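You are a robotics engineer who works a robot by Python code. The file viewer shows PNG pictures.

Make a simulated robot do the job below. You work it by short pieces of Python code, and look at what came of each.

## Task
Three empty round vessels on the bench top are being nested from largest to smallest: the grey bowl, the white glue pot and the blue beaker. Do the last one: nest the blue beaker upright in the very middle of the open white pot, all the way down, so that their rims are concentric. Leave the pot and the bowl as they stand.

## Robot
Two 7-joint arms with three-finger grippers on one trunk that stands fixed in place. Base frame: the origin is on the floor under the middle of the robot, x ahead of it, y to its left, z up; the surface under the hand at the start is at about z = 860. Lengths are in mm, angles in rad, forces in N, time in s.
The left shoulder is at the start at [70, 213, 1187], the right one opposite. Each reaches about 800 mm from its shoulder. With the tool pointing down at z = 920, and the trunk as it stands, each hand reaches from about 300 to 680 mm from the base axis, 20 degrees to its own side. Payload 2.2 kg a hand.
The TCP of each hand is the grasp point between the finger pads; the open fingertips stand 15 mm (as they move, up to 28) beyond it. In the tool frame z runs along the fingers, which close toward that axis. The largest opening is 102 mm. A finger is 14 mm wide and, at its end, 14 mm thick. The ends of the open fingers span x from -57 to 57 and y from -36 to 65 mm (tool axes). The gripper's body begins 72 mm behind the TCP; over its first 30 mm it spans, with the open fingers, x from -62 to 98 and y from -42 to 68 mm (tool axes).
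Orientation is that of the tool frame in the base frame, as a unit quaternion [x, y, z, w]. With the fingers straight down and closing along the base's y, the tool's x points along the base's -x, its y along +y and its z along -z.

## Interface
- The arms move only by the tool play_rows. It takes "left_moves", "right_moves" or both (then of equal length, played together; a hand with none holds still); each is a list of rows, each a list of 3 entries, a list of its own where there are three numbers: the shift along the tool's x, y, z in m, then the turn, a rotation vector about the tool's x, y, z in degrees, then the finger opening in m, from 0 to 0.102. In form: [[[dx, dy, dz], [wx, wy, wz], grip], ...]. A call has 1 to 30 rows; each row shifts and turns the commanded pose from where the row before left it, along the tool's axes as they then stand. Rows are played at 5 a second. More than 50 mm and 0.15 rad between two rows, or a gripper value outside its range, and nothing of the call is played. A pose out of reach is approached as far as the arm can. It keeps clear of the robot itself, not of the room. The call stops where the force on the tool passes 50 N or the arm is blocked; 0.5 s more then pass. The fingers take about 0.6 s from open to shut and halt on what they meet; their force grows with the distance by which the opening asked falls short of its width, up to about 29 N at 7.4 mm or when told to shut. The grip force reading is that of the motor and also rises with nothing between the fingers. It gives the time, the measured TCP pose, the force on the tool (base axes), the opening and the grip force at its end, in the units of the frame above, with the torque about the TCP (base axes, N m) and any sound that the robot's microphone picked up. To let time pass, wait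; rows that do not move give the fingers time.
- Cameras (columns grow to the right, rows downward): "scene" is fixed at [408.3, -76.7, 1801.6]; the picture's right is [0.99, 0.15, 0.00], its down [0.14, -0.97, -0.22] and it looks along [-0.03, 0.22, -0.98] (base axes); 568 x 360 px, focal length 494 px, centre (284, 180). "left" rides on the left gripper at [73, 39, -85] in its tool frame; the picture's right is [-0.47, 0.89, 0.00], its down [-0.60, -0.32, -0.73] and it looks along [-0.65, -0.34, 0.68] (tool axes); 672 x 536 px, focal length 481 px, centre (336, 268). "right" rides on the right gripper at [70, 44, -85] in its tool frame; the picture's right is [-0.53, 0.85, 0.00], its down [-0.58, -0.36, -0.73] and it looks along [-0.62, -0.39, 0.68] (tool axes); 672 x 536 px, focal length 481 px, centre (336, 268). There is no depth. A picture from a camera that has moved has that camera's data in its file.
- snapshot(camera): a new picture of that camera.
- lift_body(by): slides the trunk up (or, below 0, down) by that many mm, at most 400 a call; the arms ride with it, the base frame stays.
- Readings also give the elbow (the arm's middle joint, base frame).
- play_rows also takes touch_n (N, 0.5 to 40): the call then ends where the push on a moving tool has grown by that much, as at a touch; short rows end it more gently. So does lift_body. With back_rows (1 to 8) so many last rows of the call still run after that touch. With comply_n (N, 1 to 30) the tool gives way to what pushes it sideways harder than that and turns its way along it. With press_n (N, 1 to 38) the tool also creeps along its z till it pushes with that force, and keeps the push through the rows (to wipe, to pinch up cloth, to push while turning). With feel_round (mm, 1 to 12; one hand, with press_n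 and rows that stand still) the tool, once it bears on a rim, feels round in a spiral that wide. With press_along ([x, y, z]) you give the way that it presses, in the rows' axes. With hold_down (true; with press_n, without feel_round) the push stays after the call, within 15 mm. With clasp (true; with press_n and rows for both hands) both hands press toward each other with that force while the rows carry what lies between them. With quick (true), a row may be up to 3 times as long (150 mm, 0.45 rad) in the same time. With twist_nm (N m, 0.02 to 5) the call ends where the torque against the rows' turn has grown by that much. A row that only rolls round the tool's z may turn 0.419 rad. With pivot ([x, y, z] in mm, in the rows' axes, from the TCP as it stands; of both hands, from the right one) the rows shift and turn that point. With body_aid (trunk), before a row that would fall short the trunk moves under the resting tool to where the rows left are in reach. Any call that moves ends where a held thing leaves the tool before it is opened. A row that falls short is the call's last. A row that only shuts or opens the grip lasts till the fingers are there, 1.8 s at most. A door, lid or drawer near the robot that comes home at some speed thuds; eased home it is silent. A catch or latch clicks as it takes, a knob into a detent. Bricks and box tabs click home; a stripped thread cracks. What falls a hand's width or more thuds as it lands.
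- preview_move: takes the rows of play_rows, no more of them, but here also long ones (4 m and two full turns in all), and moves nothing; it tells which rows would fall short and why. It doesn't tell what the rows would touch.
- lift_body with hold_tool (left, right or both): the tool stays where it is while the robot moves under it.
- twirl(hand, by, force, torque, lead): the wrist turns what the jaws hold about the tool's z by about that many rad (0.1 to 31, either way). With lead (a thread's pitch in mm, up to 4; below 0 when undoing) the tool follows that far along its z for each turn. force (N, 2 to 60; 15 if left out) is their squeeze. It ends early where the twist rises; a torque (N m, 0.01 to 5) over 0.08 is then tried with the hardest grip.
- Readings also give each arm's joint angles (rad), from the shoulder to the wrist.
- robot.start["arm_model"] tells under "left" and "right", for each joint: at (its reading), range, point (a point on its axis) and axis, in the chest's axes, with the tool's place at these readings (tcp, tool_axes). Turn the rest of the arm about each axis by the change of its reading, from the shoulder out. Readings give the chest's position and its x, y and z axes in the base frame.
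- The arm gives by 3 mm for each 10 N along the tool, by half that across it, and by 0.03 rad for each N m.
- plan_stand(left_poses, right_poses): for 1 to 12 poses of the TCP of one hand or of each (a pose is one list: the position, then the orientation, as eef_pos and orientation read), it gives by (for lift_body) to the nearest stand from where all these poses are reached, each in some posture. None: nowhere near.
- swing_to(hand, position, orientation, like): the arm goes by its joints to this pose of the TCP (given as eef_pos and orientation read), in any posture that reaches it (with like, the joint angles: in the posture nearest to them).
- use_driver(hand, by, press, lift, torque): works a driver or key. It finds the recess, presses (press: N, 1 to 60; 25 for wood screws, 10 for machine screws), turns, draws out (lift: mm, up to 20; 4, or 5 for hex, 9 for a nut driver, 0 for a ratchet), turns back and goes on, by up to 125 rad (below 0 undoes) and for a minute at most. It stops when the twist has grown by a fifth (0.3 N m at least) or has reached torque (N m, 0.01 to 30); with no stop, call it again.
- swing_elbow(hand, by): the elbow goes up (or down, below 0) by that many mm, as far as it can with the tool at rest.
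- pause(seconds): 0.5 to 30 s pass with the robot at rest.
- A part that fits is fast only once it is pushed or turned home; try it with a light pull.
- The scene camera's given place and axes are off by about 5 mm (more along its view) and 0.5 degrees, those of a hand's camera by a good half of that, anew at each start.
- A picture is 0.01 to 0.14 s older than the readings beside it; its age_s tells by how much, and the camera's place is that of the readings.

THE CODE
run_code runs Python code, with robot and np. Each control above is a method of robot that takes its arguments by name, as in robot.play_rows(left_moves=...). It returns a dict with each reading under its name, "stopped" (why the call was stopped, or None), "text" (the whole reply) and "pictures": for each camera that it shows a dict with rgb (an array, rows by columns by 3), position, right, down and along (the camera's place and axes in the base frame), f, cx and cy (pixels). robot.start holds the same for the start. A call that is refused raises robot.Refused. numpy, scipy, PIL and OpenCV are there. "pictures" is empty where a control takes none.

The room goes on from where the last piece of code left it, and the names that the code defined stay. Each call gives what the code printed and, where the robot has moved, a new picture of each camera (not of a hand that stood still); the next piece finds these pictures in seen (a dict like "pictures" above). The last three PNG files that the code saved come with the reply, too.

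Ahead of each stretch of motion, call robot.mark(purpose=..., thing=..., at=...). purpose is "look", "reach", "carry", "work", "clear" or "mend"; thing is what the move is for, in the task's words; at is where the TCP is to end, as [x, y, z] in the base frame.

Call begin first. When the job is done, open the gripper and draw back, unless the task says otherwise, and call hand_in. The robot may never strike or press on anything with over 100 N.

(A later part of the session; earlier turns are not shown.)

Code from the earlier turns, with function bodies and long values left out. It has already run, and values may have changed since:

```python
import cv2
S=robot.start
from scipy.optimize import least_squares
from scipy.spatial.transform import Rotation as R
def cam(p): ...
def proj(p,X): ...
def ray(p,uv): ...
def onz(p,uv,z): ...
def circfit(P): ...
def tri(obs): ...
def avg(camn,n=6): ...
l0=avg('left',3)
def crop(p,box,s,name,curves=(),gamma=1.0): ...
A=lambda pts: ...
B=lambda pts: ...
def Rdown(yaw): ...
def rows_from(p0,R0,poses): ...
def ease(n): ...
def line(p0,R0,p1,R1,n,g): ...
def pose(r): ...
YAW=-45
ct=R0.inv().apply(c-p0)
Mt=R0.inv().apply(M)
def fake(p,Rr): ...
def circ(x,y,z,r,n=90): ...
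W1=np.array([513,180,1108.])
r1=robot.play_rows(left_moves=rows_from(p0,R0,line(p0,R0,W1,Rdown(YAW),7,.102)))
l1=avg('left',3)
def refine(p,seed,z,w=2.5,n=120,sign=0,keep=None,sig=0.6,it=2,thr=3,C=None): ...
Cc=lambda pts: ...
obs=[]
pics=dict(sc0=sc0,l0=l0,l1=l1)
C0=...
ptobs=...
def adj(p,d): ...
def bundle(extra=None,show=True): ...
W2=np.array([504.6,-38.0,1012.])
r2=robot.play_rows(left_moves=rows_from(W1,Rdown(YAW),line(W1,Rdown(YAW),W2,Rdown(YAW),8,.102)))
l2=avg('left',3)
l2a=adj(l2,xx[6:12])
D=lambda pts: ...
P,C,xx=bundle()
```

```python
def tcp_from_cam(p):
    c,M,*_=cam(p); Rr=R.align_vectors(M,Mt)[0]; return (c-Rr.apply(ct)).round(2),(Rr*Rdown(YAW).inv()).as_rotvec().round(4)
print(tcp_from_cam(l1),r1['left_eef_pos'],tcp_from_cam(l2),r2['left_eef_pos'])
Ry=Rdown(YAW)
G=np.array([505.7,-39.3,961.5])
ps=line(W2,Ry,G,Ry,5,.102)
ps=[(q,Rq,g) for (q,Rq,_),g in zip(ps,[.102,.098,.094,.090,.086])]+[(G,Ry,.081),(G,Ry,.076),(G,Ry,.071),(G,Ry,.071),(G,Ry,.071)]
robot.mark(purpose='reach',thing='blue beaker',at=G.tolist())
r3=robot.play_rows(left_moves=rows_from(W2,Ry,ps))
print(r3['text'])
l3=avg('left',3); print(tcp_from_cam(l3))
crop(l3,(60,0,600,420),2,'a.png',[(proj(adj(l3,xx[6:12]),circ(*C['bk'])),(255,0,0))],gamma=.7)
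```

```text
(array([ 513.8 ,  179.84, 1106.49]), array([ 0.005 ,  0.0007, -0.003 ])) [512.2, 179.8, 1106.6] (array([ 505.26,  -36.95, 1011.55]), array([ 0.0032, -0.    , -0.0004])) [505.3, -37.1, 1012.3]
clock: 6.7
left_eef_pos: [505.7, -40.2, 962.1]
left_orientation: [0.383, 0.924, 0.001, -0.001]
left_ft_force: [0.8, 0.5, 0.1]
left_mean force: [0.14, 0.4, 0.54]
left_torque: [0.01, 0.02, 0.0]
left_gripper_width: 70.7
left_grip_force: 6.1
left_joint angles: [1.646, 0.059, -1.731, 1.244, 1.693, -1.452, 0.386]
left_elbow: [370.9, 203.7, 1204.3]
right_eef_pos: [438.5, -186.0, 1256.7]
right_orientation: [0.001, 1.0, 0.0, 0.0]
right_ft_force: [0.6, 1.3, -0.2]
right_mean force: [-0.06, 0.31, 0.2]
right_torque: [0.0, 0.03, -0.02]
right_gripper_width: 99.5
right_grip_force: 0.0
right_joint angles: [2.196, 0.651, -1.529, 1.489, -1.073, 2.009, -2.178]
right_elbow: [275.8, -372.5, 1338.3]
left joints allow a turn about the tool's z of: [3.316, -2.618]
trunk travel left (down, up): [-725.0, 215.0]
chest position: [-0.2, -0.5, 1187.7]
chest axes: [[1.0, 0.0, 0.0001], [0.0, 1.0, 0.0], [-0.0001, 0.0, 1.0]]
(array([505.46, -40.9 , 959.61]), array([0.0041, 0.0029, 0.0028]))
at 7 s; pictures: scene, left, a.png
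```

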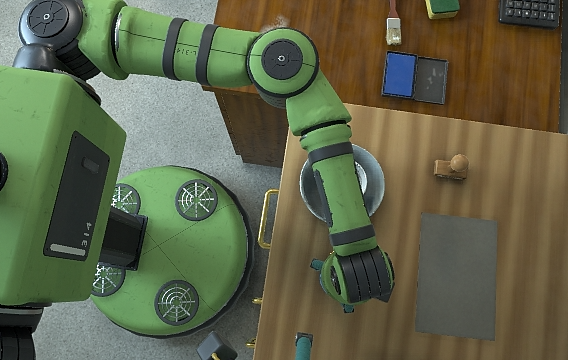

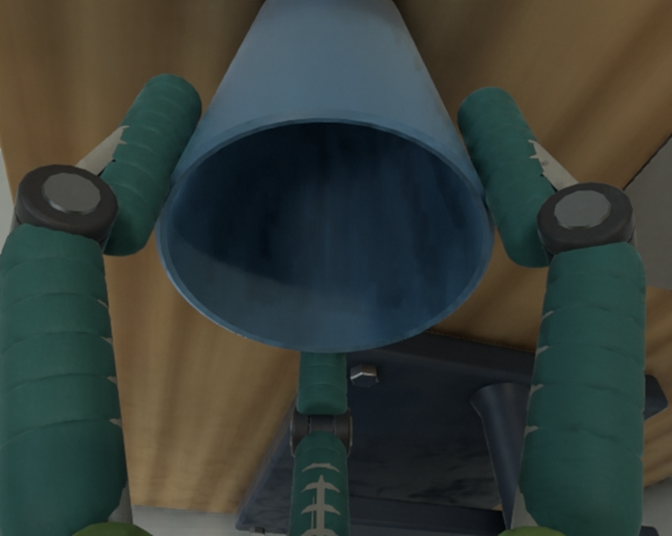

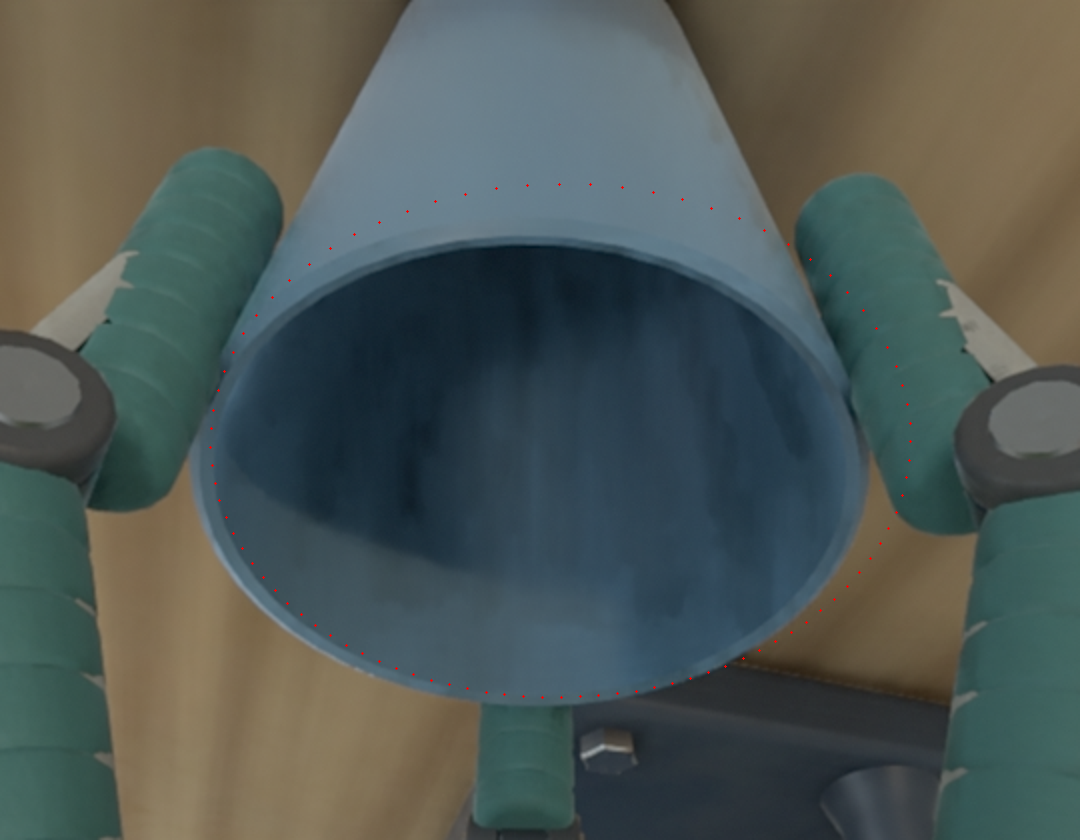

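```python
E=lambda pts:np.array(pts)/2+[60,0]
seed3=E([(190,470),(215,555),(300,640),(420,691),(530,704),(660,690),(780,630),(845,555),(868,470),(530,219),(380,245),(700,258)])
e3=refine(l3,seed3,968,w=3,thr=1.5,keep=lambda u,v:not(140<v<215))
crop(l3,(60,0,600,420),2,'a.png',[(e3,(255,0,0))],gamma=.7)
def FK(r):
    m=S['arm_model']['left']; p=np.array(m['tcp']); Rr=R.from_matrix(np.array(m['tool_axes']).T)
    for i in range(6,-1,-1):
        Q=R.from_rotvec(np.array(m['axis'][i])*(r['left_joint angles'][i]-m['at'][i])); c=np.array(m['point'][i]); p=c+Q.apply(p-c); Rr=Q*Rr
    return (p+r['chest position']).round(2),(Rr*Ry.inv()).as_rotvec().round(4)
for r,l in ((S,l0),(r1,l1),(r2,l2),(r3,l3)):
    p,Rr=pose(r); c,M,*_=cam(l)
    print(p,FK(r),'cam in tool',Rr.inv().apply(c-p).round(2),Rr.inv().apply(M).round(4).ravel())
    if 'left' in r['pictures']: print('   ',r['pictures']['left']['position'],l['position'])
q=robot.snapshot(camera='left'); print(q['text'],q['pictures']['left']['position'])
```

```text
80 [501.83 -40.68  38.06   0.11]
[ 523.1  243.5 1200.9] (array([ 523.6 ,  244.05, 1200.12]), array([0.0003, 0.001 , 0.7858])) cam in tool [ 72.63  37.15 -85.2 ] [-0.4664  0.8847 -0.0006 -0.6025 -0.3181 -0.7321 -0.6477 -0.3411  0.6813]
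    [ 450.4  280.5 1286.1] [ 450.4  280.5 1286.1]
[ 512.2  179.8 1106.6] (array([ 513.02,  178.95, 1105.7 ]), array([ 0.004 ,  0.0014, -0.0027])) cam in tool [ 71.25  38.19 -85.37] [-0.4663  0.8847 -0.0001 -0.6049 -0.3189 -0.7297 -0.6455 -0.3402  0.6838]
[ 505.3  -37.1 1012.3] (array([ 505.15,  -37.56, 1012.02]), array([0.0039, 0.0001, 0.0017])) cam in tool [ 72.79  37.11 -84.47] [-0.4663  0.8846 -0.0019 -0.6023 -0.3189 -0.7318 -0.648  -0.3402  0.6814]
[505.7 -40.2 962.1] (array([505.52, -40.96, 961.77]), array([ 0.0034,  0.0018, -0.0001])) cam in tool [ 72.22  36.26 -82.87] [-0.4634  0.8861  0.0007 -0.6052 -0.3159 -0.7307 -0.6473 -0.3391  0.6827]
taken [ 480.4   36.3 1045.2]
at 7 s; pictures: a.png
```

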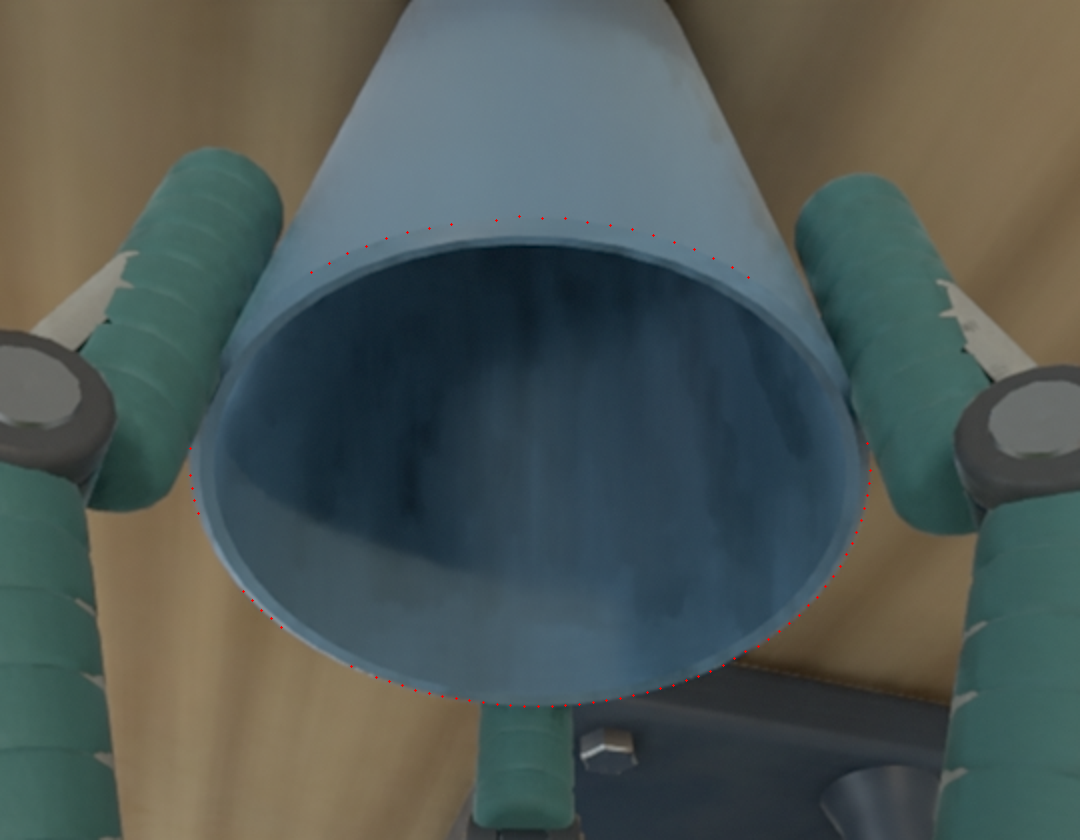

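```python
cmd={'l0':None,'l1':W1,'l2':W2,'l3':G}
raw={'l0':(S,l0),'l1':(r1,l1),'l2':(r2,l2),'l3':(r3,l3)}
ct=np.mean([pose(r)[1].inv().apply(cam(l)[0]-(pose(r)[0]+FK(r)[0])/2) for r,l in raw.values()],0)
Mt=np.mean([pose(r)[1].inv().apply(cam(l)[1]) for r,l in raw.values()],0); Mt=R.from_matrix(Mt).as_matrix()
def best(r,l):
    p,Rr=pose(r); pf,wf=FK(r); pc,wc=tcp_from_cam(l)
    Rm=R.concatenate([Rr,R.from_rotvec(wf)*Ry,R.from_rotvec(wc)*Ry]).mean(); pm=.4*p+.3*pf+.3*pc
    q=fake(pm,Rm); q['rgb']=l['rgb']; q['tcp']=pm; return q
for k,(r,l) in raw.items(): pics[k]=best(r,l); print(k,pics[k]['tcp'].round(2),cmd[k])
obs.append(('l3','held',e3)); C0['held']=[505,-40,967,38]
ptobs+= [[('l1',(119,450)),('l2',(97,456)),('l3',(131.5,506))][:2],[('l1',(288,358)),('l2',(361,313)),('l3',(364,376))]]
ex=lambda C:np.r_[(C['held'][2]-C['bk'][2])/.4,(C['held'][3]-C['bk'][3])/.05,(C['held'][:2]-pics['l3']['tcp'][:2])/1.0]
P,C,xx=bundle(ex)
print('target',G[:2]+C['pot'][:2]-C['held'][:2], pics['l3']['tcp'][:2]+C['pot'][:2]-C['held'][:2])
def cone(x,y,z,n=12): return [(circ(x,y,z-111.5*s,38.2-7.9*s,160)) for s in np.linspace(0,1,n)]
crop(l3,(60,0,600,420),2,'a.png',[(proj(P['l3'],c),(255,0,0)) for c in cone(*C['held'][:3])],gamma=.7)
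```

```text
l0 [ 523.24  243.6  1200.83] None
l1 [ 512.87  179.52 1106.46] [ 513.  180. 1108.]
l2 [ 505.19  -37.23 1012.16] [ 504.6  -38.  1012. ]
l3 [505.52 -40.68 961.42] [505.7 -39.3 961.5]
cost 31.7 scene [ 5.026   0.3888 -2.5345  0.0001  0.0021  0.0032] hand [ 1.5206  0.3915  1.519  -0.0008 -0.0049  0.0013]
pot [488.87 129.59 936.33  42.76] [0.75 0.75 2.34 0.12]
bowl [488.95 129.61 917.38  78.39] [0.76 0.75 2.36 0.2 ]
bk [506.27 -37.67 967.76  38.22] [0.8  0.86 2.32 0.12]
bkfloor [506.28 -37.69 860.59  27.31] [0.81 0.87 5.99 0.42]
potfloor [488.93 129.57 865.47  33.11] [0.76 0.75 2.86 0.48]
bkbase [506.27 -37.66 856.65  30.25] [0.81 0.86 2.58 0.54]
held [504.83 -41.1  967.83  38.22] [0.73 0.75 2.31 0.13]
[[ 653.3  108.7  857.3]
 [ 806.3 -108.   857.3]
 [ 662.3 -113.   857.3]
 [ 799.2  114.5  857.4]
 [ 385.9 -571.4  874.1]
 [ 578.8 -208.6  890.2]]
target [489.73192405 131.38268285] [489.55192405 130.00568285]
at 7 s; pictures: a.png
```

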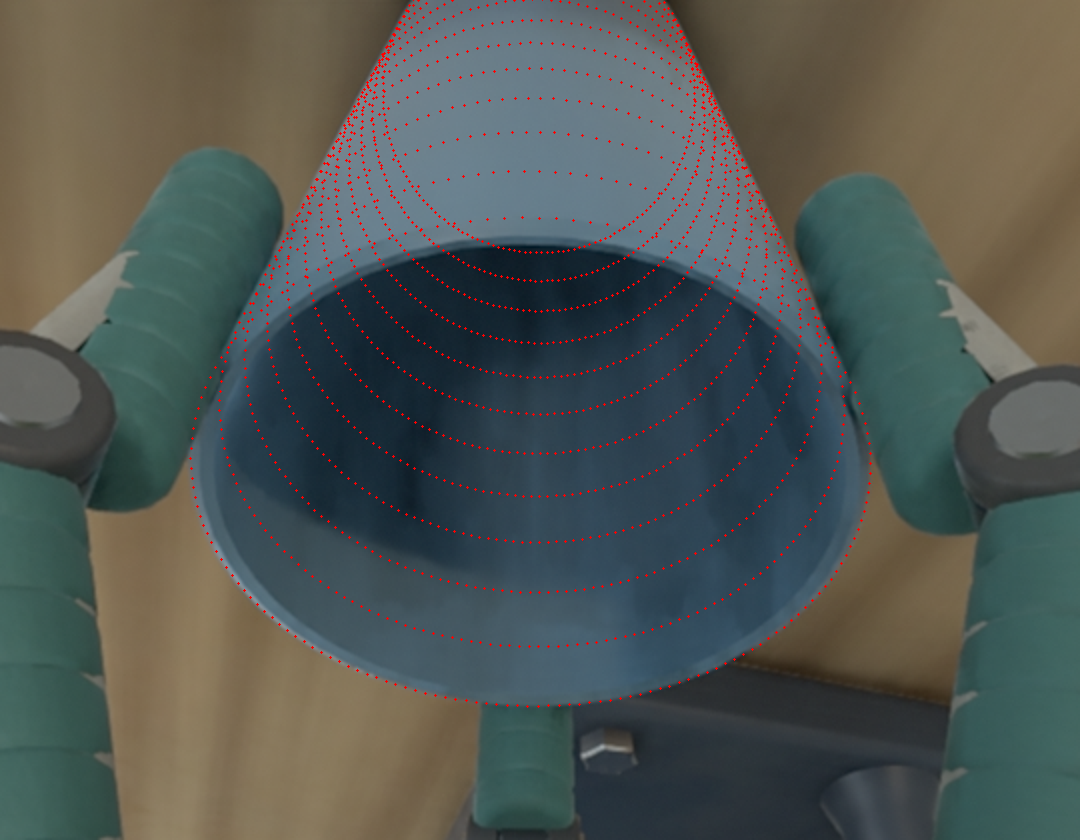

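```python
T=np.array([489.6,130.4]); GR=.0675
H=np.r_[T,1056.]
def bez(Pt,n):
    from math import comb
    t=np.linspace(0,1,400)[:,None]; k=len(Pt)-1
    Q=sum(comb(k,i)*t**i*(1-t)**(k-i)*np.array(Pt[i],float) for i in range(k+1))
    L=np.r_[0,np.cumsum(np.linalg.norm(np.diff(Q,axis=0),axis=1))]
    u=np.arange(1,n+1)/n; s=(.25*u+.75*(3*u**2-2*u**3))*L[-1]
    return np.c_[[np.interp(s,L,Q[:,j]) for j in range(3)]].T
path=bez([G,G+[0,0,115],G+[0,10,125],np.r_[T,1085],H],14)
print(path.round(1))
ps=[(G,Ry,GR)]+[(q,Ry,GR) for q in path]
robot.mark(purpose='carry',thing='blue beaker',at=[T[0],T[1],970])
r4=robot.play_rows(left_moves=rows_from(G,Ry,ps))
print(r4['text'])
l4=avg('left',3); sc4=avg('scene',4); b4=best(r4,l4); print(b4['tcp'],FK(r4))
held_off=C['held'][:3]-pics['l3']['tcp']
hc=b4['tcp']+held_off
crop(l4,(60,0,600,420),2,'a.png',[(proj(P['l3'],c),(255,0,0)) for c in cone(*C['held'][:3],6)],gamma=.7)
crop(sc4,(290,110,410,240),8,'b.png',[(proj(P['sc0'],circ(*C['pot'])),(255,0,0))]+[(proj(P['sc0'],c[::2]),(255,255,0)) for c in cone(*hc,2)],gamma=.8)
```

```text
[[ 505.7  -39.3  969. ]
 [ 505.7  -39.1  981.7]
 [ 505.7  -38.4  998.6]
 [ 505.5  -36.1 1018.8]
 [ 505.   -29.5 1040.6]
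 [ 503.6  -14.5 1059.9]
 [ 501.6    7.9 1071.4]
 [ 499.2   32.8 1076.4]
 [ 496.8   57.2 1077.5]
 [ 494.6   80.  1076.2]
 [ 492.6  100.  1073.2]
 [ 491.   116.2 1068.6]
 [ 489.9  127.1 1062.5]
 [ 489.6  130.4 1056. ]]
clock: 10.5
left_eef_pos: [490.7, 130.4, 1054.1]
left_orientation: [0.383, 0.924, 0.0, 0.0]
left_ft_force: [0.4, -0.5, -0.1]
left_torque: [0.03, 0.0, -0.03]
left_gripper_width: 70.2
left_grip_force: 18.4
left_joint angles: [1.81, 0.593, -1.641, 1.653, 1.772, -1.62, 0.271]
left_elbow: [327.1, 355.9, 1249.4]
right_eef_pos: [438.7, -186.0, 1256.6]
right_orientation: [0.001, 1.0, 0.0, 0.0]
right_ft_force: [-0.1, 0.2, -1.0]
right_torque: [0.0, 0.03, 0.0]
right_gripper_width: 99.5
right_grip_force: 0.1
right_joint angles: [2.196, 0.653, -1.529, 1.491, -1.073, 2.007, -2.178]
right_elbow: [279.1, -373.1, 1341.5]
left joints allow a turn about the tool's z of: [3.142, -2.793]
trunk travel left (down, up): [-725.0, 215.0]
chest position: [0.0, -0.4, 1188.4]
chest axes: [[1.0, 0.0, -0.0001], [0.0, 1.0, -0.0001], [0.0001, 0.0001, 1.0]]
[ 490.265  130.145 1054.544] (array([ 490.01,  129.77, 1055.05]), array([ 0.002 , -0.0006, -0.0015]))
at 10 s; pictures: scene, left, a.png, b.png
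```

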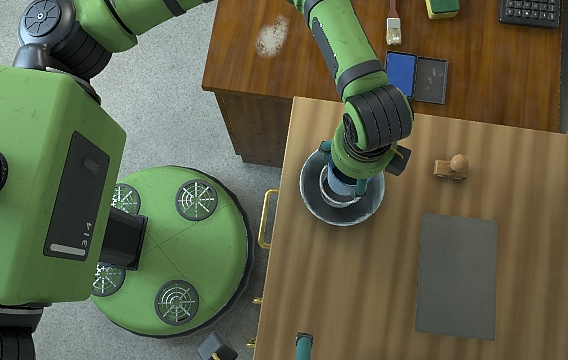

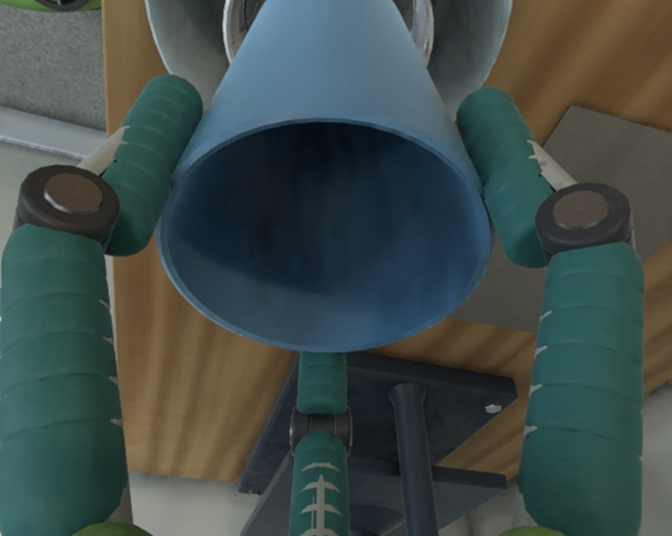

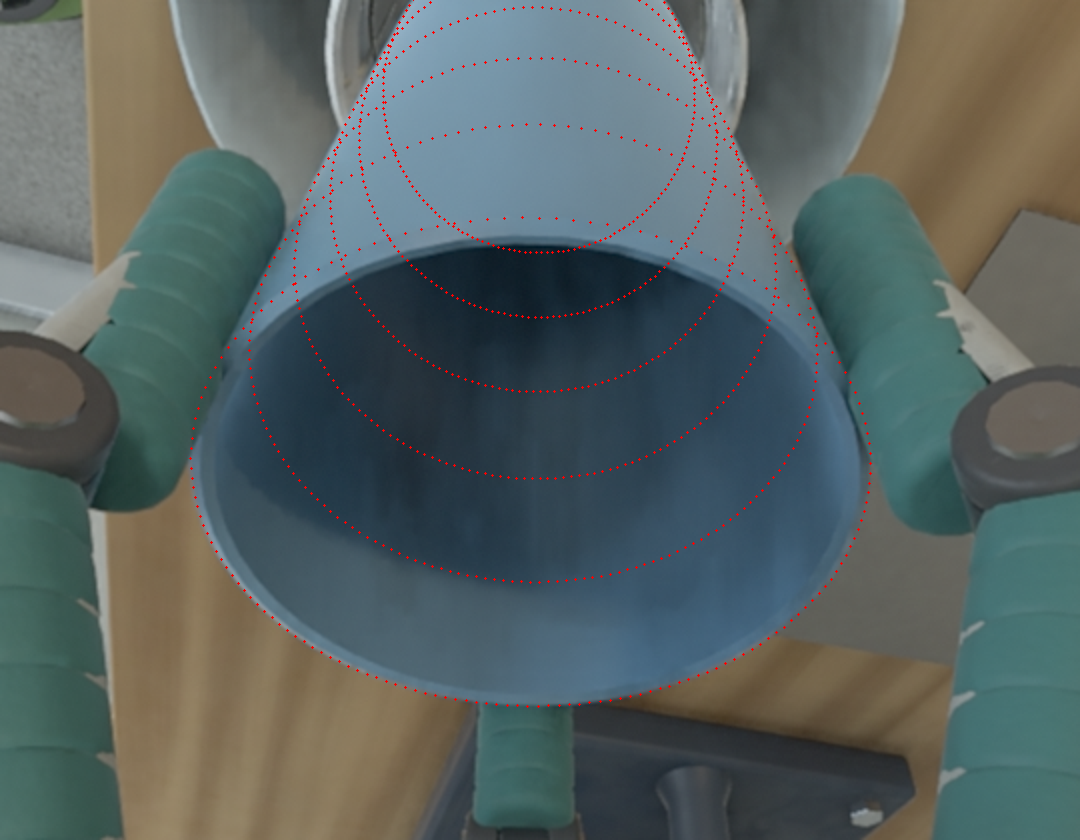

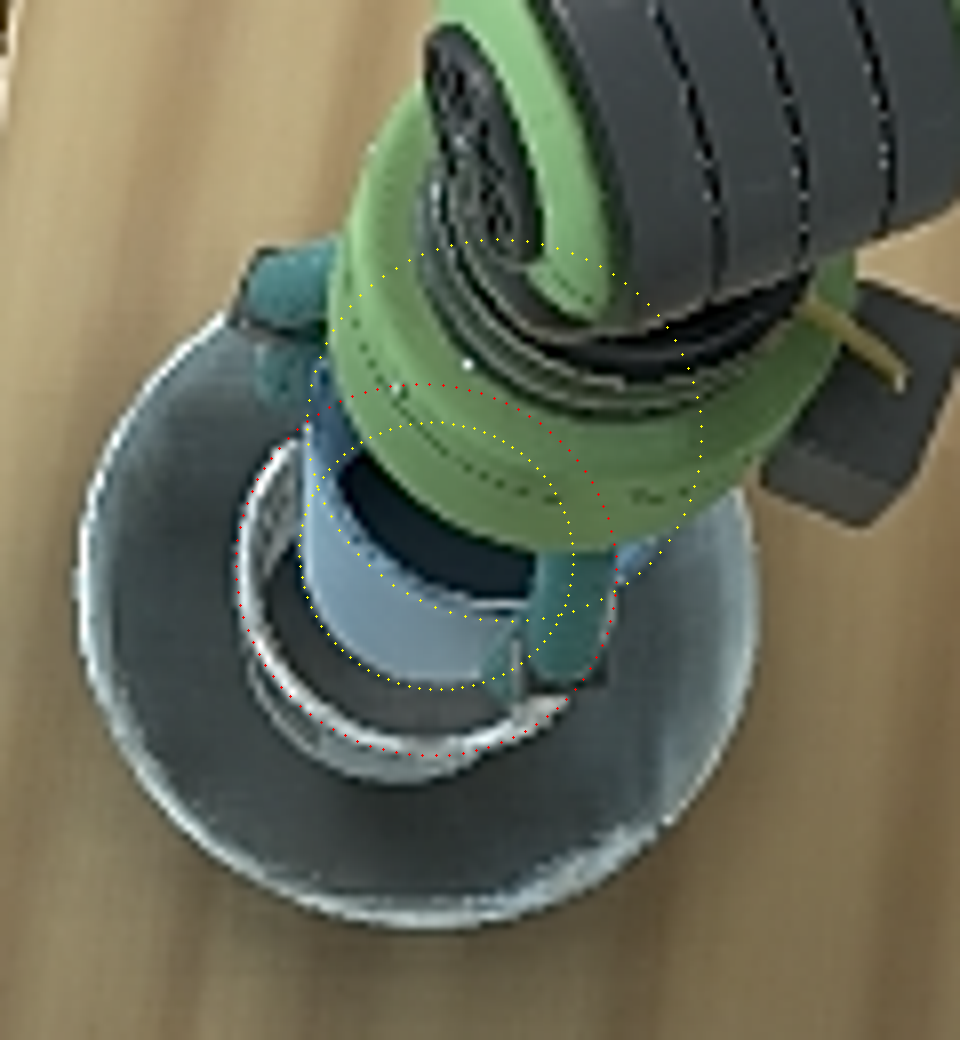

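```python
def fixfit(p,uv,z,r):
    Q=onz(p,uv,z); s=least_squares(lambda c:np.hypot(Q[:,0]-c[0],Q[:,1]-c[1])-r,[489,130],loss='soft_l1',f_scale=.2); return s.x.round(2),s.fun.std().round(2)
def edges(p,c,w,sign=0,keep=None,n=240,thr=2): return refine(p,None,c[2],w=w,n=n,sign=sign,keep=keep,it=1,thr=thr,C=(c[0],c[1],c[3]))
mask=np.zeros((536,672),np.uint8)
cv2.fillConvexPoly(mask,cv2.convexHull(np.vstack([proj(P['l3'],c) for c in cone(*C['held'][:3])]).astype(np.int32)),1)
a=l4['rgb']; mask|=((a[...,1]>1.35*a[...,0])&(a[...,1]>.97*a[...,2])).astype(np.uint8); mask=cv2.dilate(mask,np.ones((13,13),np.uint8))
free=lambda u,v:not mask[int(v),int(u)]
a4=adj(b4,xx[6:12])
ep=edges(a4,C['pot'],4,-1,free); eb=edges(a4,C['bowl'],4,0,free); eh=edges(a4,np.r_[hc,38.22],4,0,lambda u,v:not(140<v<215),thr=1.5)
print('hand cam: pot',fixfit(a4,ep,*C['pot'][2:]),'bowl',fixfit(a4,eb,*C['bowl'][2:]),'beaker',fixfit(a4,eh,hc[2],38.22))
s4=dict(P['sc0']); s4['rgb']=sc4['rgb']
e=edges(s4,[hc[0],hc[1],hc[2]-111.1,30.25],1.8,-1,lambda u,v:v>177 and u<349)
print('scene: base',fixfit(s4,e,hc[2]-111.1,30.25),'pot',C['pot'][:2])
crop(l4,(120,0,540,150),3,'a.png',[(ep,(255,0,0)),(eb,(255,0,0)),(proj(a4,circ(*C['pot'])),(0,255,0))],gamma=.7)
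crop(sc4,(310,160,380,220),14,'b.png',[(e,(255,0,0))])
```

```text
35 [489.36 128.52  42.84   0.04]
31 [489.38 128.7   78.34   0.07]
159 [489.4  129.29  38.37   0.09]
hand cam: pot (array([489.27, 128.81]), np.float64(0.05)) bowl (array([489.32, 128.89]), np.float64(0.07)) beaker (array([489.44, 129.22]), np.float64(0.1))
69 [489.06 129.82  29.26   0.12]
scene: base (array([489.7 , 130.73]), np.float64(0.18)) pot [488.8662659  129.58580941]
at 10 s; pictures: a.png, b.png
```

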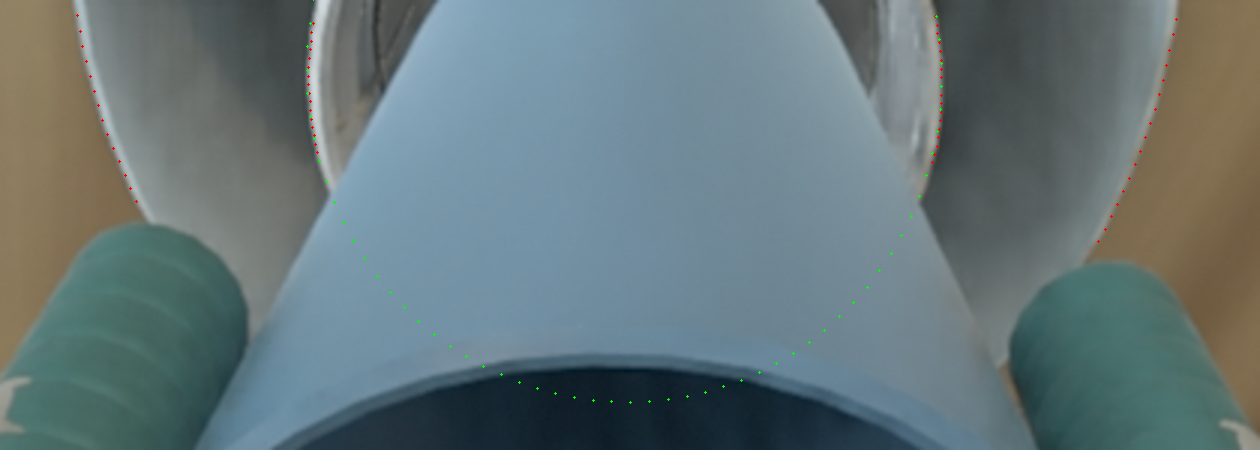

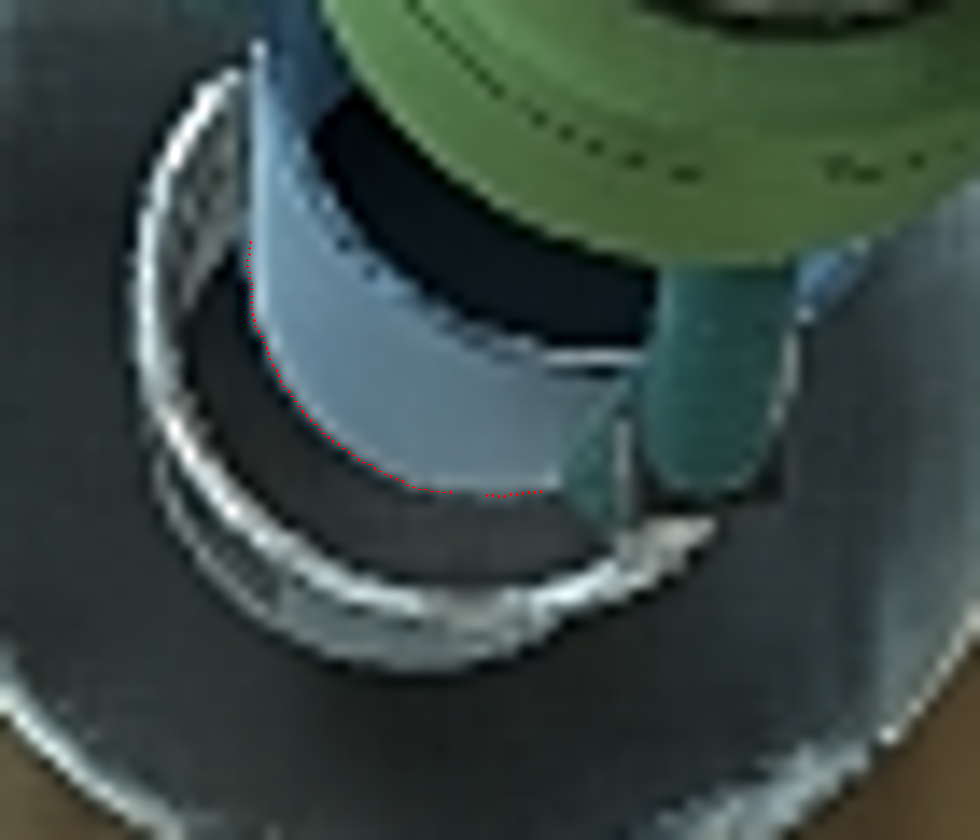

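```python
L=np.array([T[0]-.2,T[1]-.4,980.])
robot.mark(purpose='carry',thing='blue beaker',at=[L[0],L[1],969])
r5=robot.play_rows(left_moves=rows_from(H,Ry,line(H,Ry,L,Ry,7,GR)))
print(r5['text'])
def check(r,tag):
    l=avg('left',3); b=best(r,l); a=adj(b,xx[6:12]); hc=b['tcp']+held_off; print('tcp',b['tcp'],FK(r))
    ep=edges(a,C['pot'],7,-1,free); eb=edges(a,C['bowl'],7,0,free); eh=edges(a,np.r_[hc,38.22],4,0,lambda u,v:not(140<v<215),thr=1.5)
    print('pot',fixfit(a,ep,*C['pot'][2:]),'bowl',fixfit(a,eb,*C['bowl'][2:]),'beaker',fixfit(a,eh,hc[2],38.22))
    crop(l,(0,0,672,400),2,tag+'.png',[(ep,(255,0,0)),(eb,(255,0,0)),(eh,(255,0,0))],gamma=.7)
    return l,a
l5,a5=check(r5,'a')
sc5=avg('scene',4); hc=a5['tcp']+held_off
crop(sc5,(310,150,380,220),14,'b.png',[(proj(P['sc0'],circ(*C['pot'])),(255,0,0)),(proj(P['sc0'],circ(*C['pot'][:2],hc[2],38.22)),(255,255,0))],gamma=.8)
```

```text
clock: 12.3
left_eef_pos: [490.1, 130.5, 978.8]
left_orientation: [0.383, 0.924, 0.0, -0.001]
left_ft_force: [0.2, 1.8, -1.0]
left_torque: [0.01, 0.01, 0.01]
left_gripper_width: 70.2
left_grip_force: 19.1
left_joint angles: [1.691, 0.602, -1.719, 1.689, 1.66, -1.482, 0.291]
left_elbow: [332.4, 361.3, 1216.0]
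right_eef_pos: [438.8, -186.0, 1256.6]
right_orientation: [0.001, 1.0, 0.0, 0.0]
right_ft_force: [-0.4, 0.3, -0.5]
right_torque: [0.0, 0.01, 0.02]
right_gripper_width: 99.5
right_grip_force: 0.0
right_joint angles: [2.196, 0.651, -1.529, 1.489, -1.073, 2.009, -2.178]
right_elbow: [278.6, -372.3, 1339.3]
left joints allow a turn about the tool's z of: [3.142, -2.967]
trunk travel left (down, up): [-725.0, 215.0]
chest position: [0.1, -0.5, 1188.0]
chest axes: [[1.0, 0.0, -0.0002], [0.0, 1.0, 0.0], [0.0002, 0.0, 1.0]]
tcp [490.178 130.266 979.382] (array([490.27, 129.85, 979.39]), array([0.0015, 0.0008, 0.0007]))
39 [488.57 131.47  41.25   0.2 ]
46 [489.55 128.2   78.78   0.06]
160 [489.28 129.46  38.37   0.12]
pot (array([489.11, 129.26]), np.float64(0.27)) bowl (array([489.21, 129.34]), np.float64(0.21)) beaker (array([489.33, 129.41]), np.float64(0.12))
at 12 s; pictures: scene, left, a.png, b.png
```

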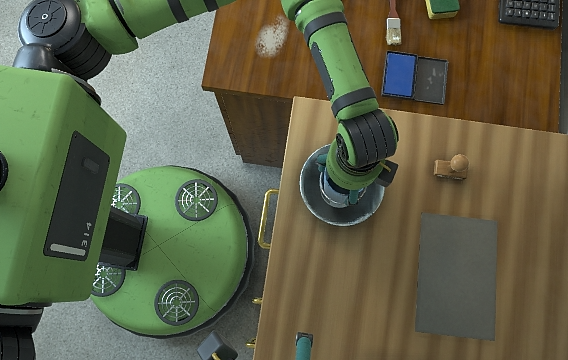

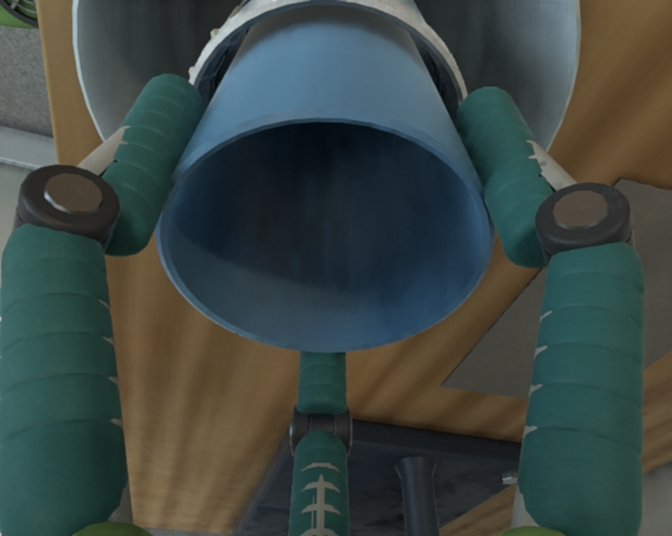

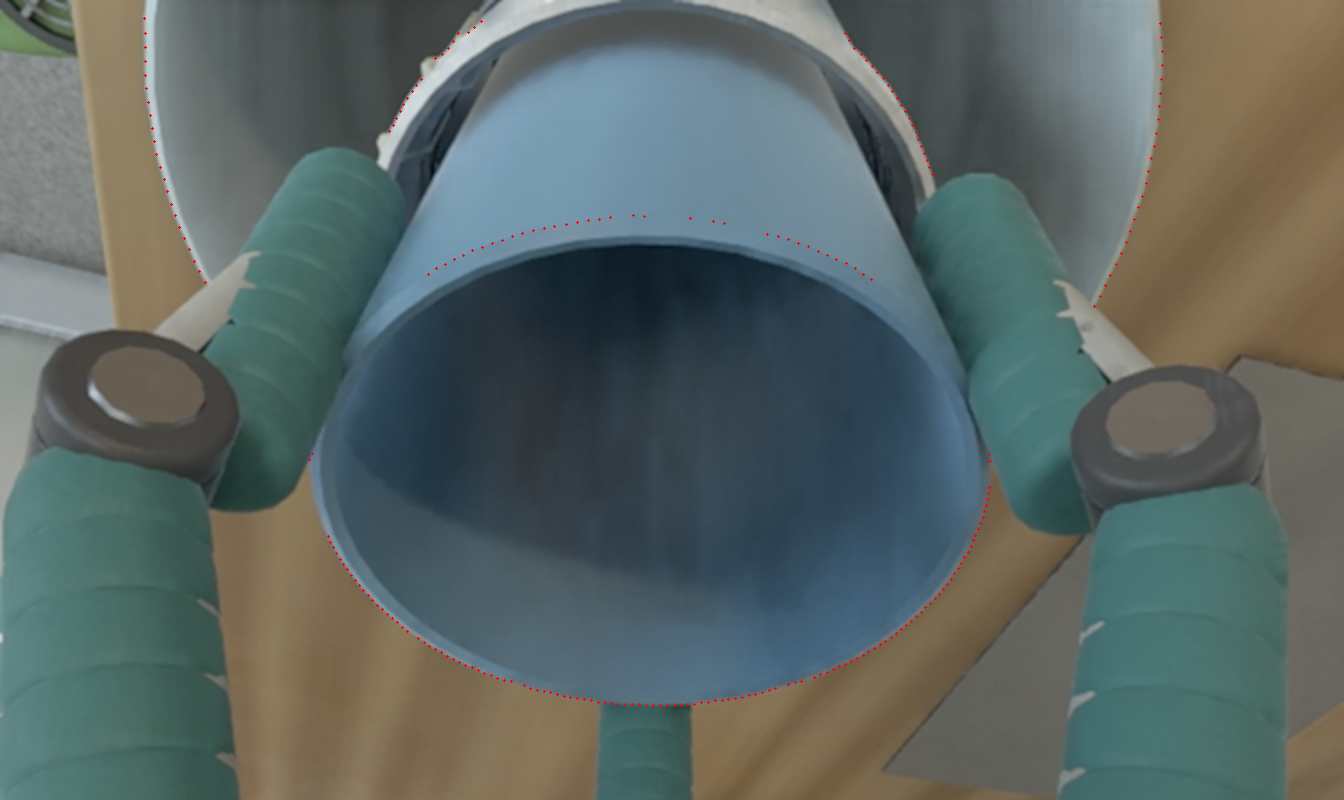

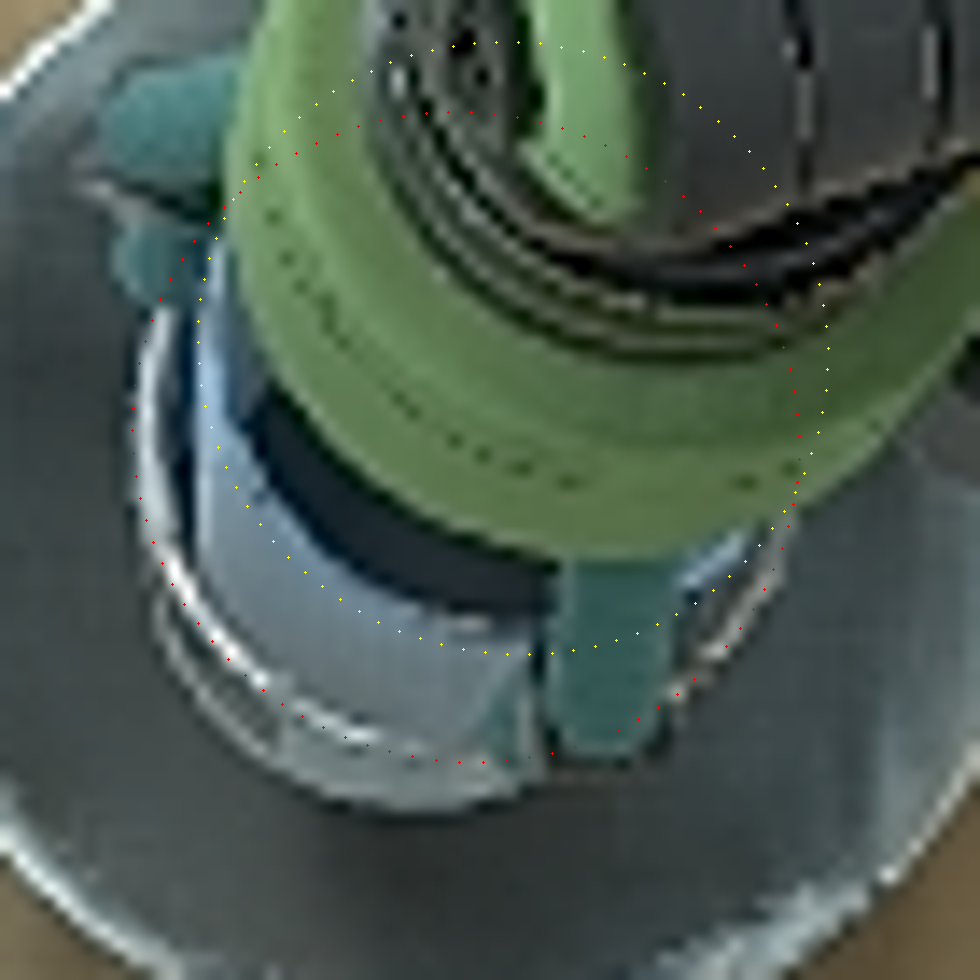

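```python
ps=[(L+[-.25,-.35,-d],Ry,GR) for d in (3,5.5,7.5,9,10.5,12,13.5,15,16.5,18)]
robot.mark(purpose='carry',thing='blue beaker',at=[L[0]-.25,L[1]-.35,969])
r6=robot.play_rows(left_moves=rows_from(L,Ry,ps),touch_n=3.5)
print(r6['stopped']);print(r6['text'])
l6,a6=check(r6,'a')
sc6=avg('scene',4); hc=a6['tcp']+held_off
crop(sc6,(310,150,380,220),14,'b.png',[(proj(P['sc0'],circ(*C['pot'])),(255,0,0)),(proj(P['sc0'],circ(*C['pot'][:2],hc[2],38.22)),(255,255,0))],gamma=.8)
```

```text
stopped in row 8 (left hand): the force on the tool changed by as much as was asked; the commanded pose now lies on the row's line, as far along as the tool got
clock: 14.3
left_eef_pos: [490.0, 129.1, 969.0]
left_orientation: [0.383, 0.924, 0.001, -0.001]
left_ft_force: [0.9, 0.4, 0.2]
left_torque: [0.02, 0.04, 0.02]
left_gripper_width: 70.2
left_grip_force: 18.7
left_joint angles: [1.67, 0.599, -1.723, 1.688, 1.642, -1.468, 0.293]
left_elbow: [332.3, 359.6, 1210.5]
right_eef_pos: [438.7, -186.1, 1256.5]
right_orientation: [0.001, 1.0, 0.0, 0.0]
right_ft_force: [-0.2, -0.1, 0.1]
right_torque: [0.01, 0.02, -0.01]
right_gripper_width: 99.5
right_grip_force: 0.0
right_joint angles: [2.196, 0.651, -1.529, 1.491, -1.073, 2.009, -2.178]
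right_elbow: [278.6, -372.3, 1339.3]
left joints allow a turn about the tool's z of: [3.142, -2.618]
trunk travel left (down, up): [-726.0, 214.0]
chest position: [0.0, -0.5, 1187.9]
chest axes: [[1.0, 0.0, -0.0001], [0.0, 1.0, 0.0], [0.0001, 0.0, 1.0]]
stopped in row 8 (left hand): the force on the tool changed by as much as was asked; the commanded pose now lies on the row's line, as far along as the tool got
tcp [490.138 129.274 969.366] (array([490.03, 128.85, 969.24]), array([ 0.0013,  0.0015, -0.0007]))
38 [487.87 132.76  40.41   0.19]
43 [489.39 128.43  78.62   0.05]
164 [489.23 128.48  38.34   0.12]
pot (array([488.65, 129.6 ]), np.float64(0.39)) bowl (array([489.18, 129.14]), np.float64(0.13)) beaker (array([489.26, 128.45]), np.float64(0.12))
at 14 s; pictures: scene, left, a.png, b.png
```

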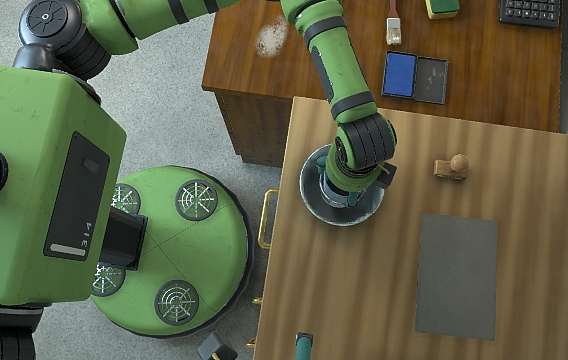

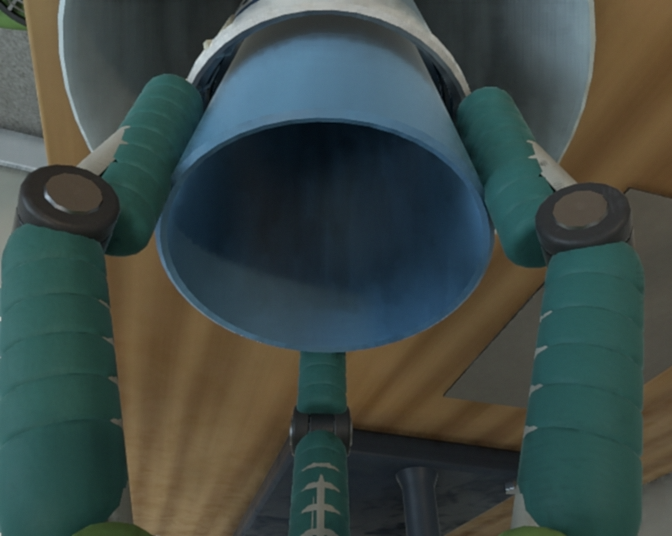

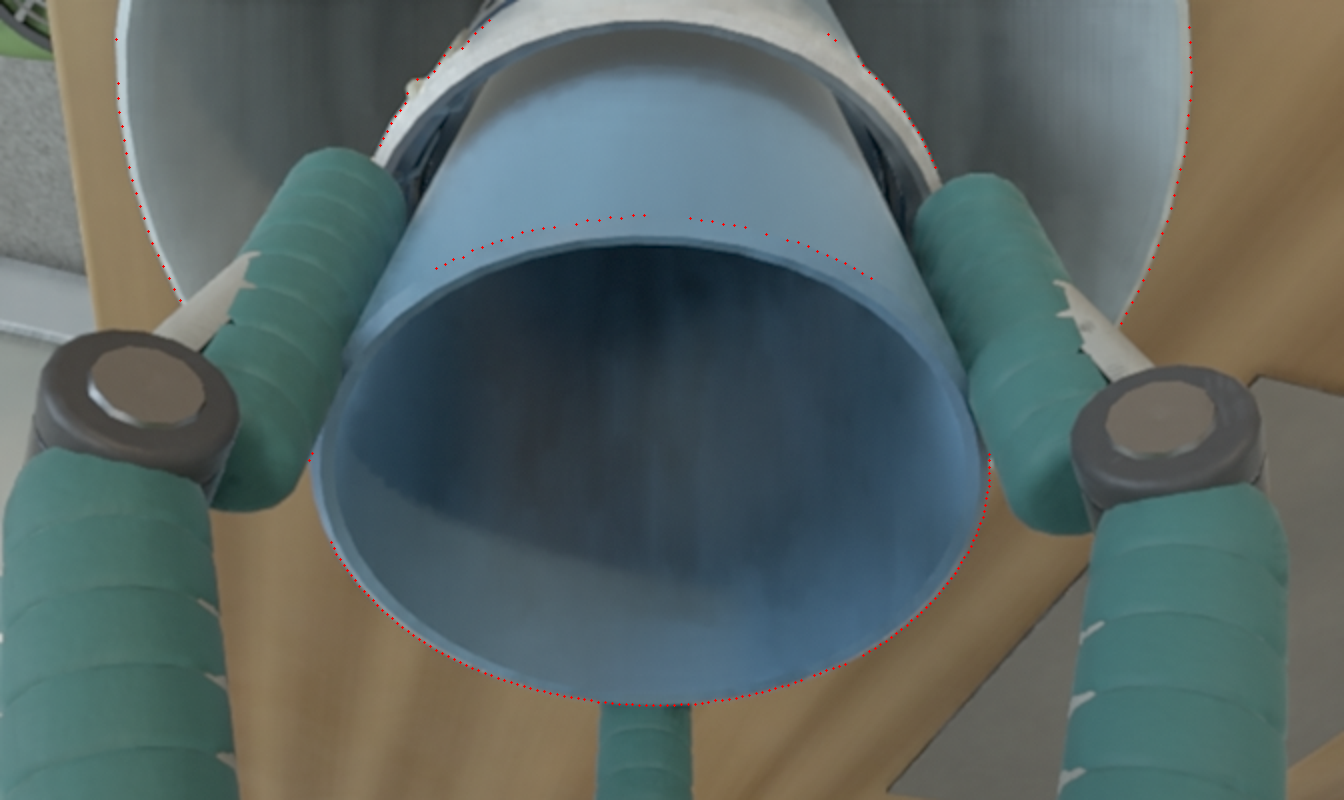

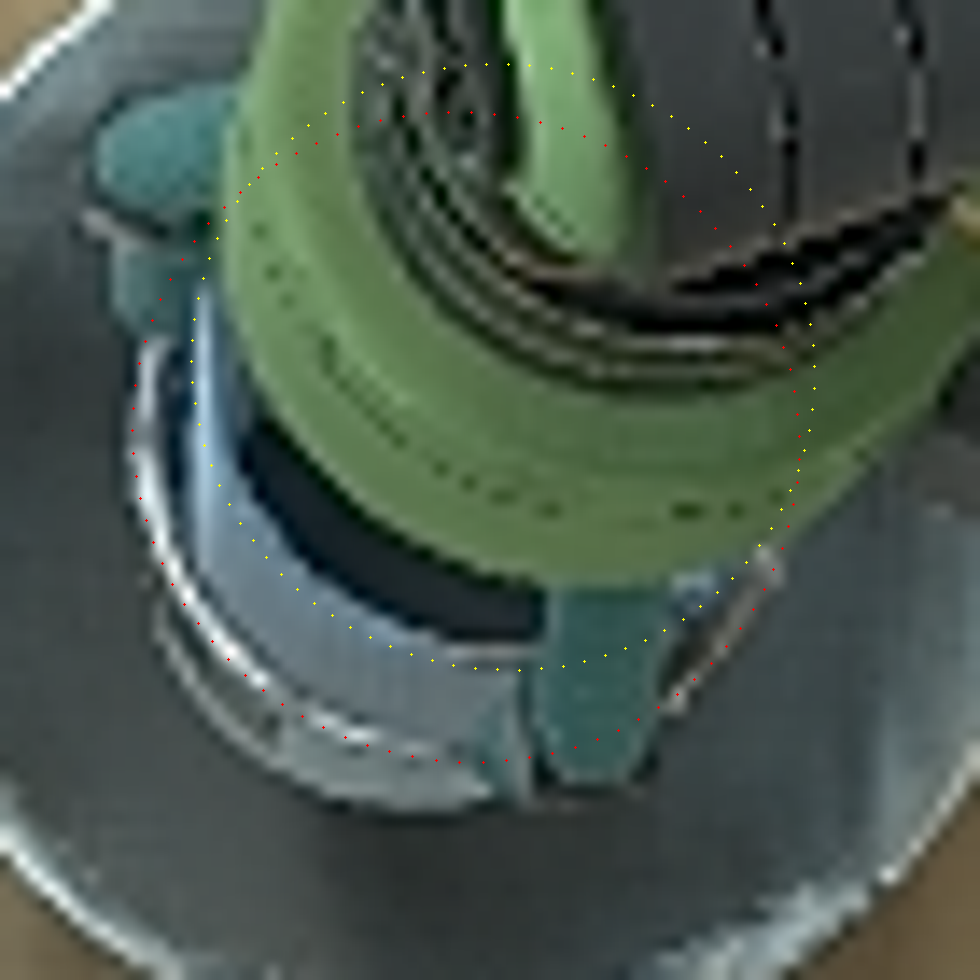

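```python
p6=np.array([489.2,129.6,969.2]); END=np.array([505,195,1105.])
path=bez([p6+[0,0,0],p6+[0,0,90],p6+[0,0,115],END],9)
print(path.round(1))
ps=[(p6,Ry,.073),(p6,Ry,.080),(p6,Ry,.090),(p6,Ry,.096)]+[(q,Ry,.102) for q in path]
robot.mark(purpose='clear',thing='blue beaker',at=END.tolist())
r7=robot.play_rows(left_moves=rows_from(p6,Ry,ps))
print(r7['text'])
l7=avg('left',3); sc7=avg('scene',6); a7=adj(best(r7,l7),xx[6:12]); s7=dict(P['sc0']); s7['rgb']=sc7['rgb']
zb=hc[2]; cb=np.r_[C['pot'][:2],zb,38.22]
crop(sc7,(295,135,390,235),10,'a.png',[(proj(s7,circ(*C['pot'])),(255,0,0)),(proj(s7,circ(*C['bowl'])),(255,0,0)),(proj(s7,circ(*cb)),(255,255,0))],gamma=.8)
crop(l7,(130,0,450,240),3,'b.png',[(proj(a7,circ(*C['pot'])),(255,0,0)),(proj(a7,circ(*C['bowl'])),(255,0,0)),(proj(a7,circ(*cb)),(255,255,0))],gamma=.8)
```

```text
[[ 489.2  129.6  978.3]
 [ 489.2  129.7  994.7]
 [ 489.3  130.1 1016.3]
 [ 489.8  132.2 1041. ]
 [ 491.5  139.  1065.8]
 [ 495.   153.8 1085. ]
 [ 499.4  171.8 1096.1]
 [ 503.   186.6 1102.2]
 [ 505.   195.  1105. ]]
clock: 18.0
left_eef_pos: [505.5, 195.4, 1105.1]
left_orientation: [0.383, 0.924, 0.0, 0.0]
left_ft_force: [-0.3, -0.1, -0.6]
left_torque: [0.03, -0.02, 0.0]
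left_gripper_width: 100.1
left_grip_force: 0.1
left_joint angles: [1.88, 0.698, -1.595, 1.548, 1.806, -1.751, 0.082]
left_elbow: [308.7, 383.7, 1261.5]
right_eef_pos: [438.6, -185.8, 1256.7]
right_orientation: [0.001, 1.0, 0.0, 0.0]
right_ft_force: [-0.6, 1.3, -0.2]
right_torque: [0.0, -0.02, -0.02]
right_gripper_width: 99.5
right_grip_force: 0.0
right_joint angles: [2.196, 0.651, -1.529, 1.491, -1.073, 2.009, -2.178]
right_elbow: [278.6, -372.3, 1339.3]
left joints allow a turn about the tool's z of: [2.967, -2.967]
trunk travel left (down, up): [-726.0, 214.0]
chest position: [0.0, -0.3, 1188.1]
chest axes: [[1.0, 0.0, -0.0001], [0.0, 1.0, -0.0002], [0.0001, 0.0002, 1.0]]
at 18 s; pictures: scene, left, a.png, b.png
```

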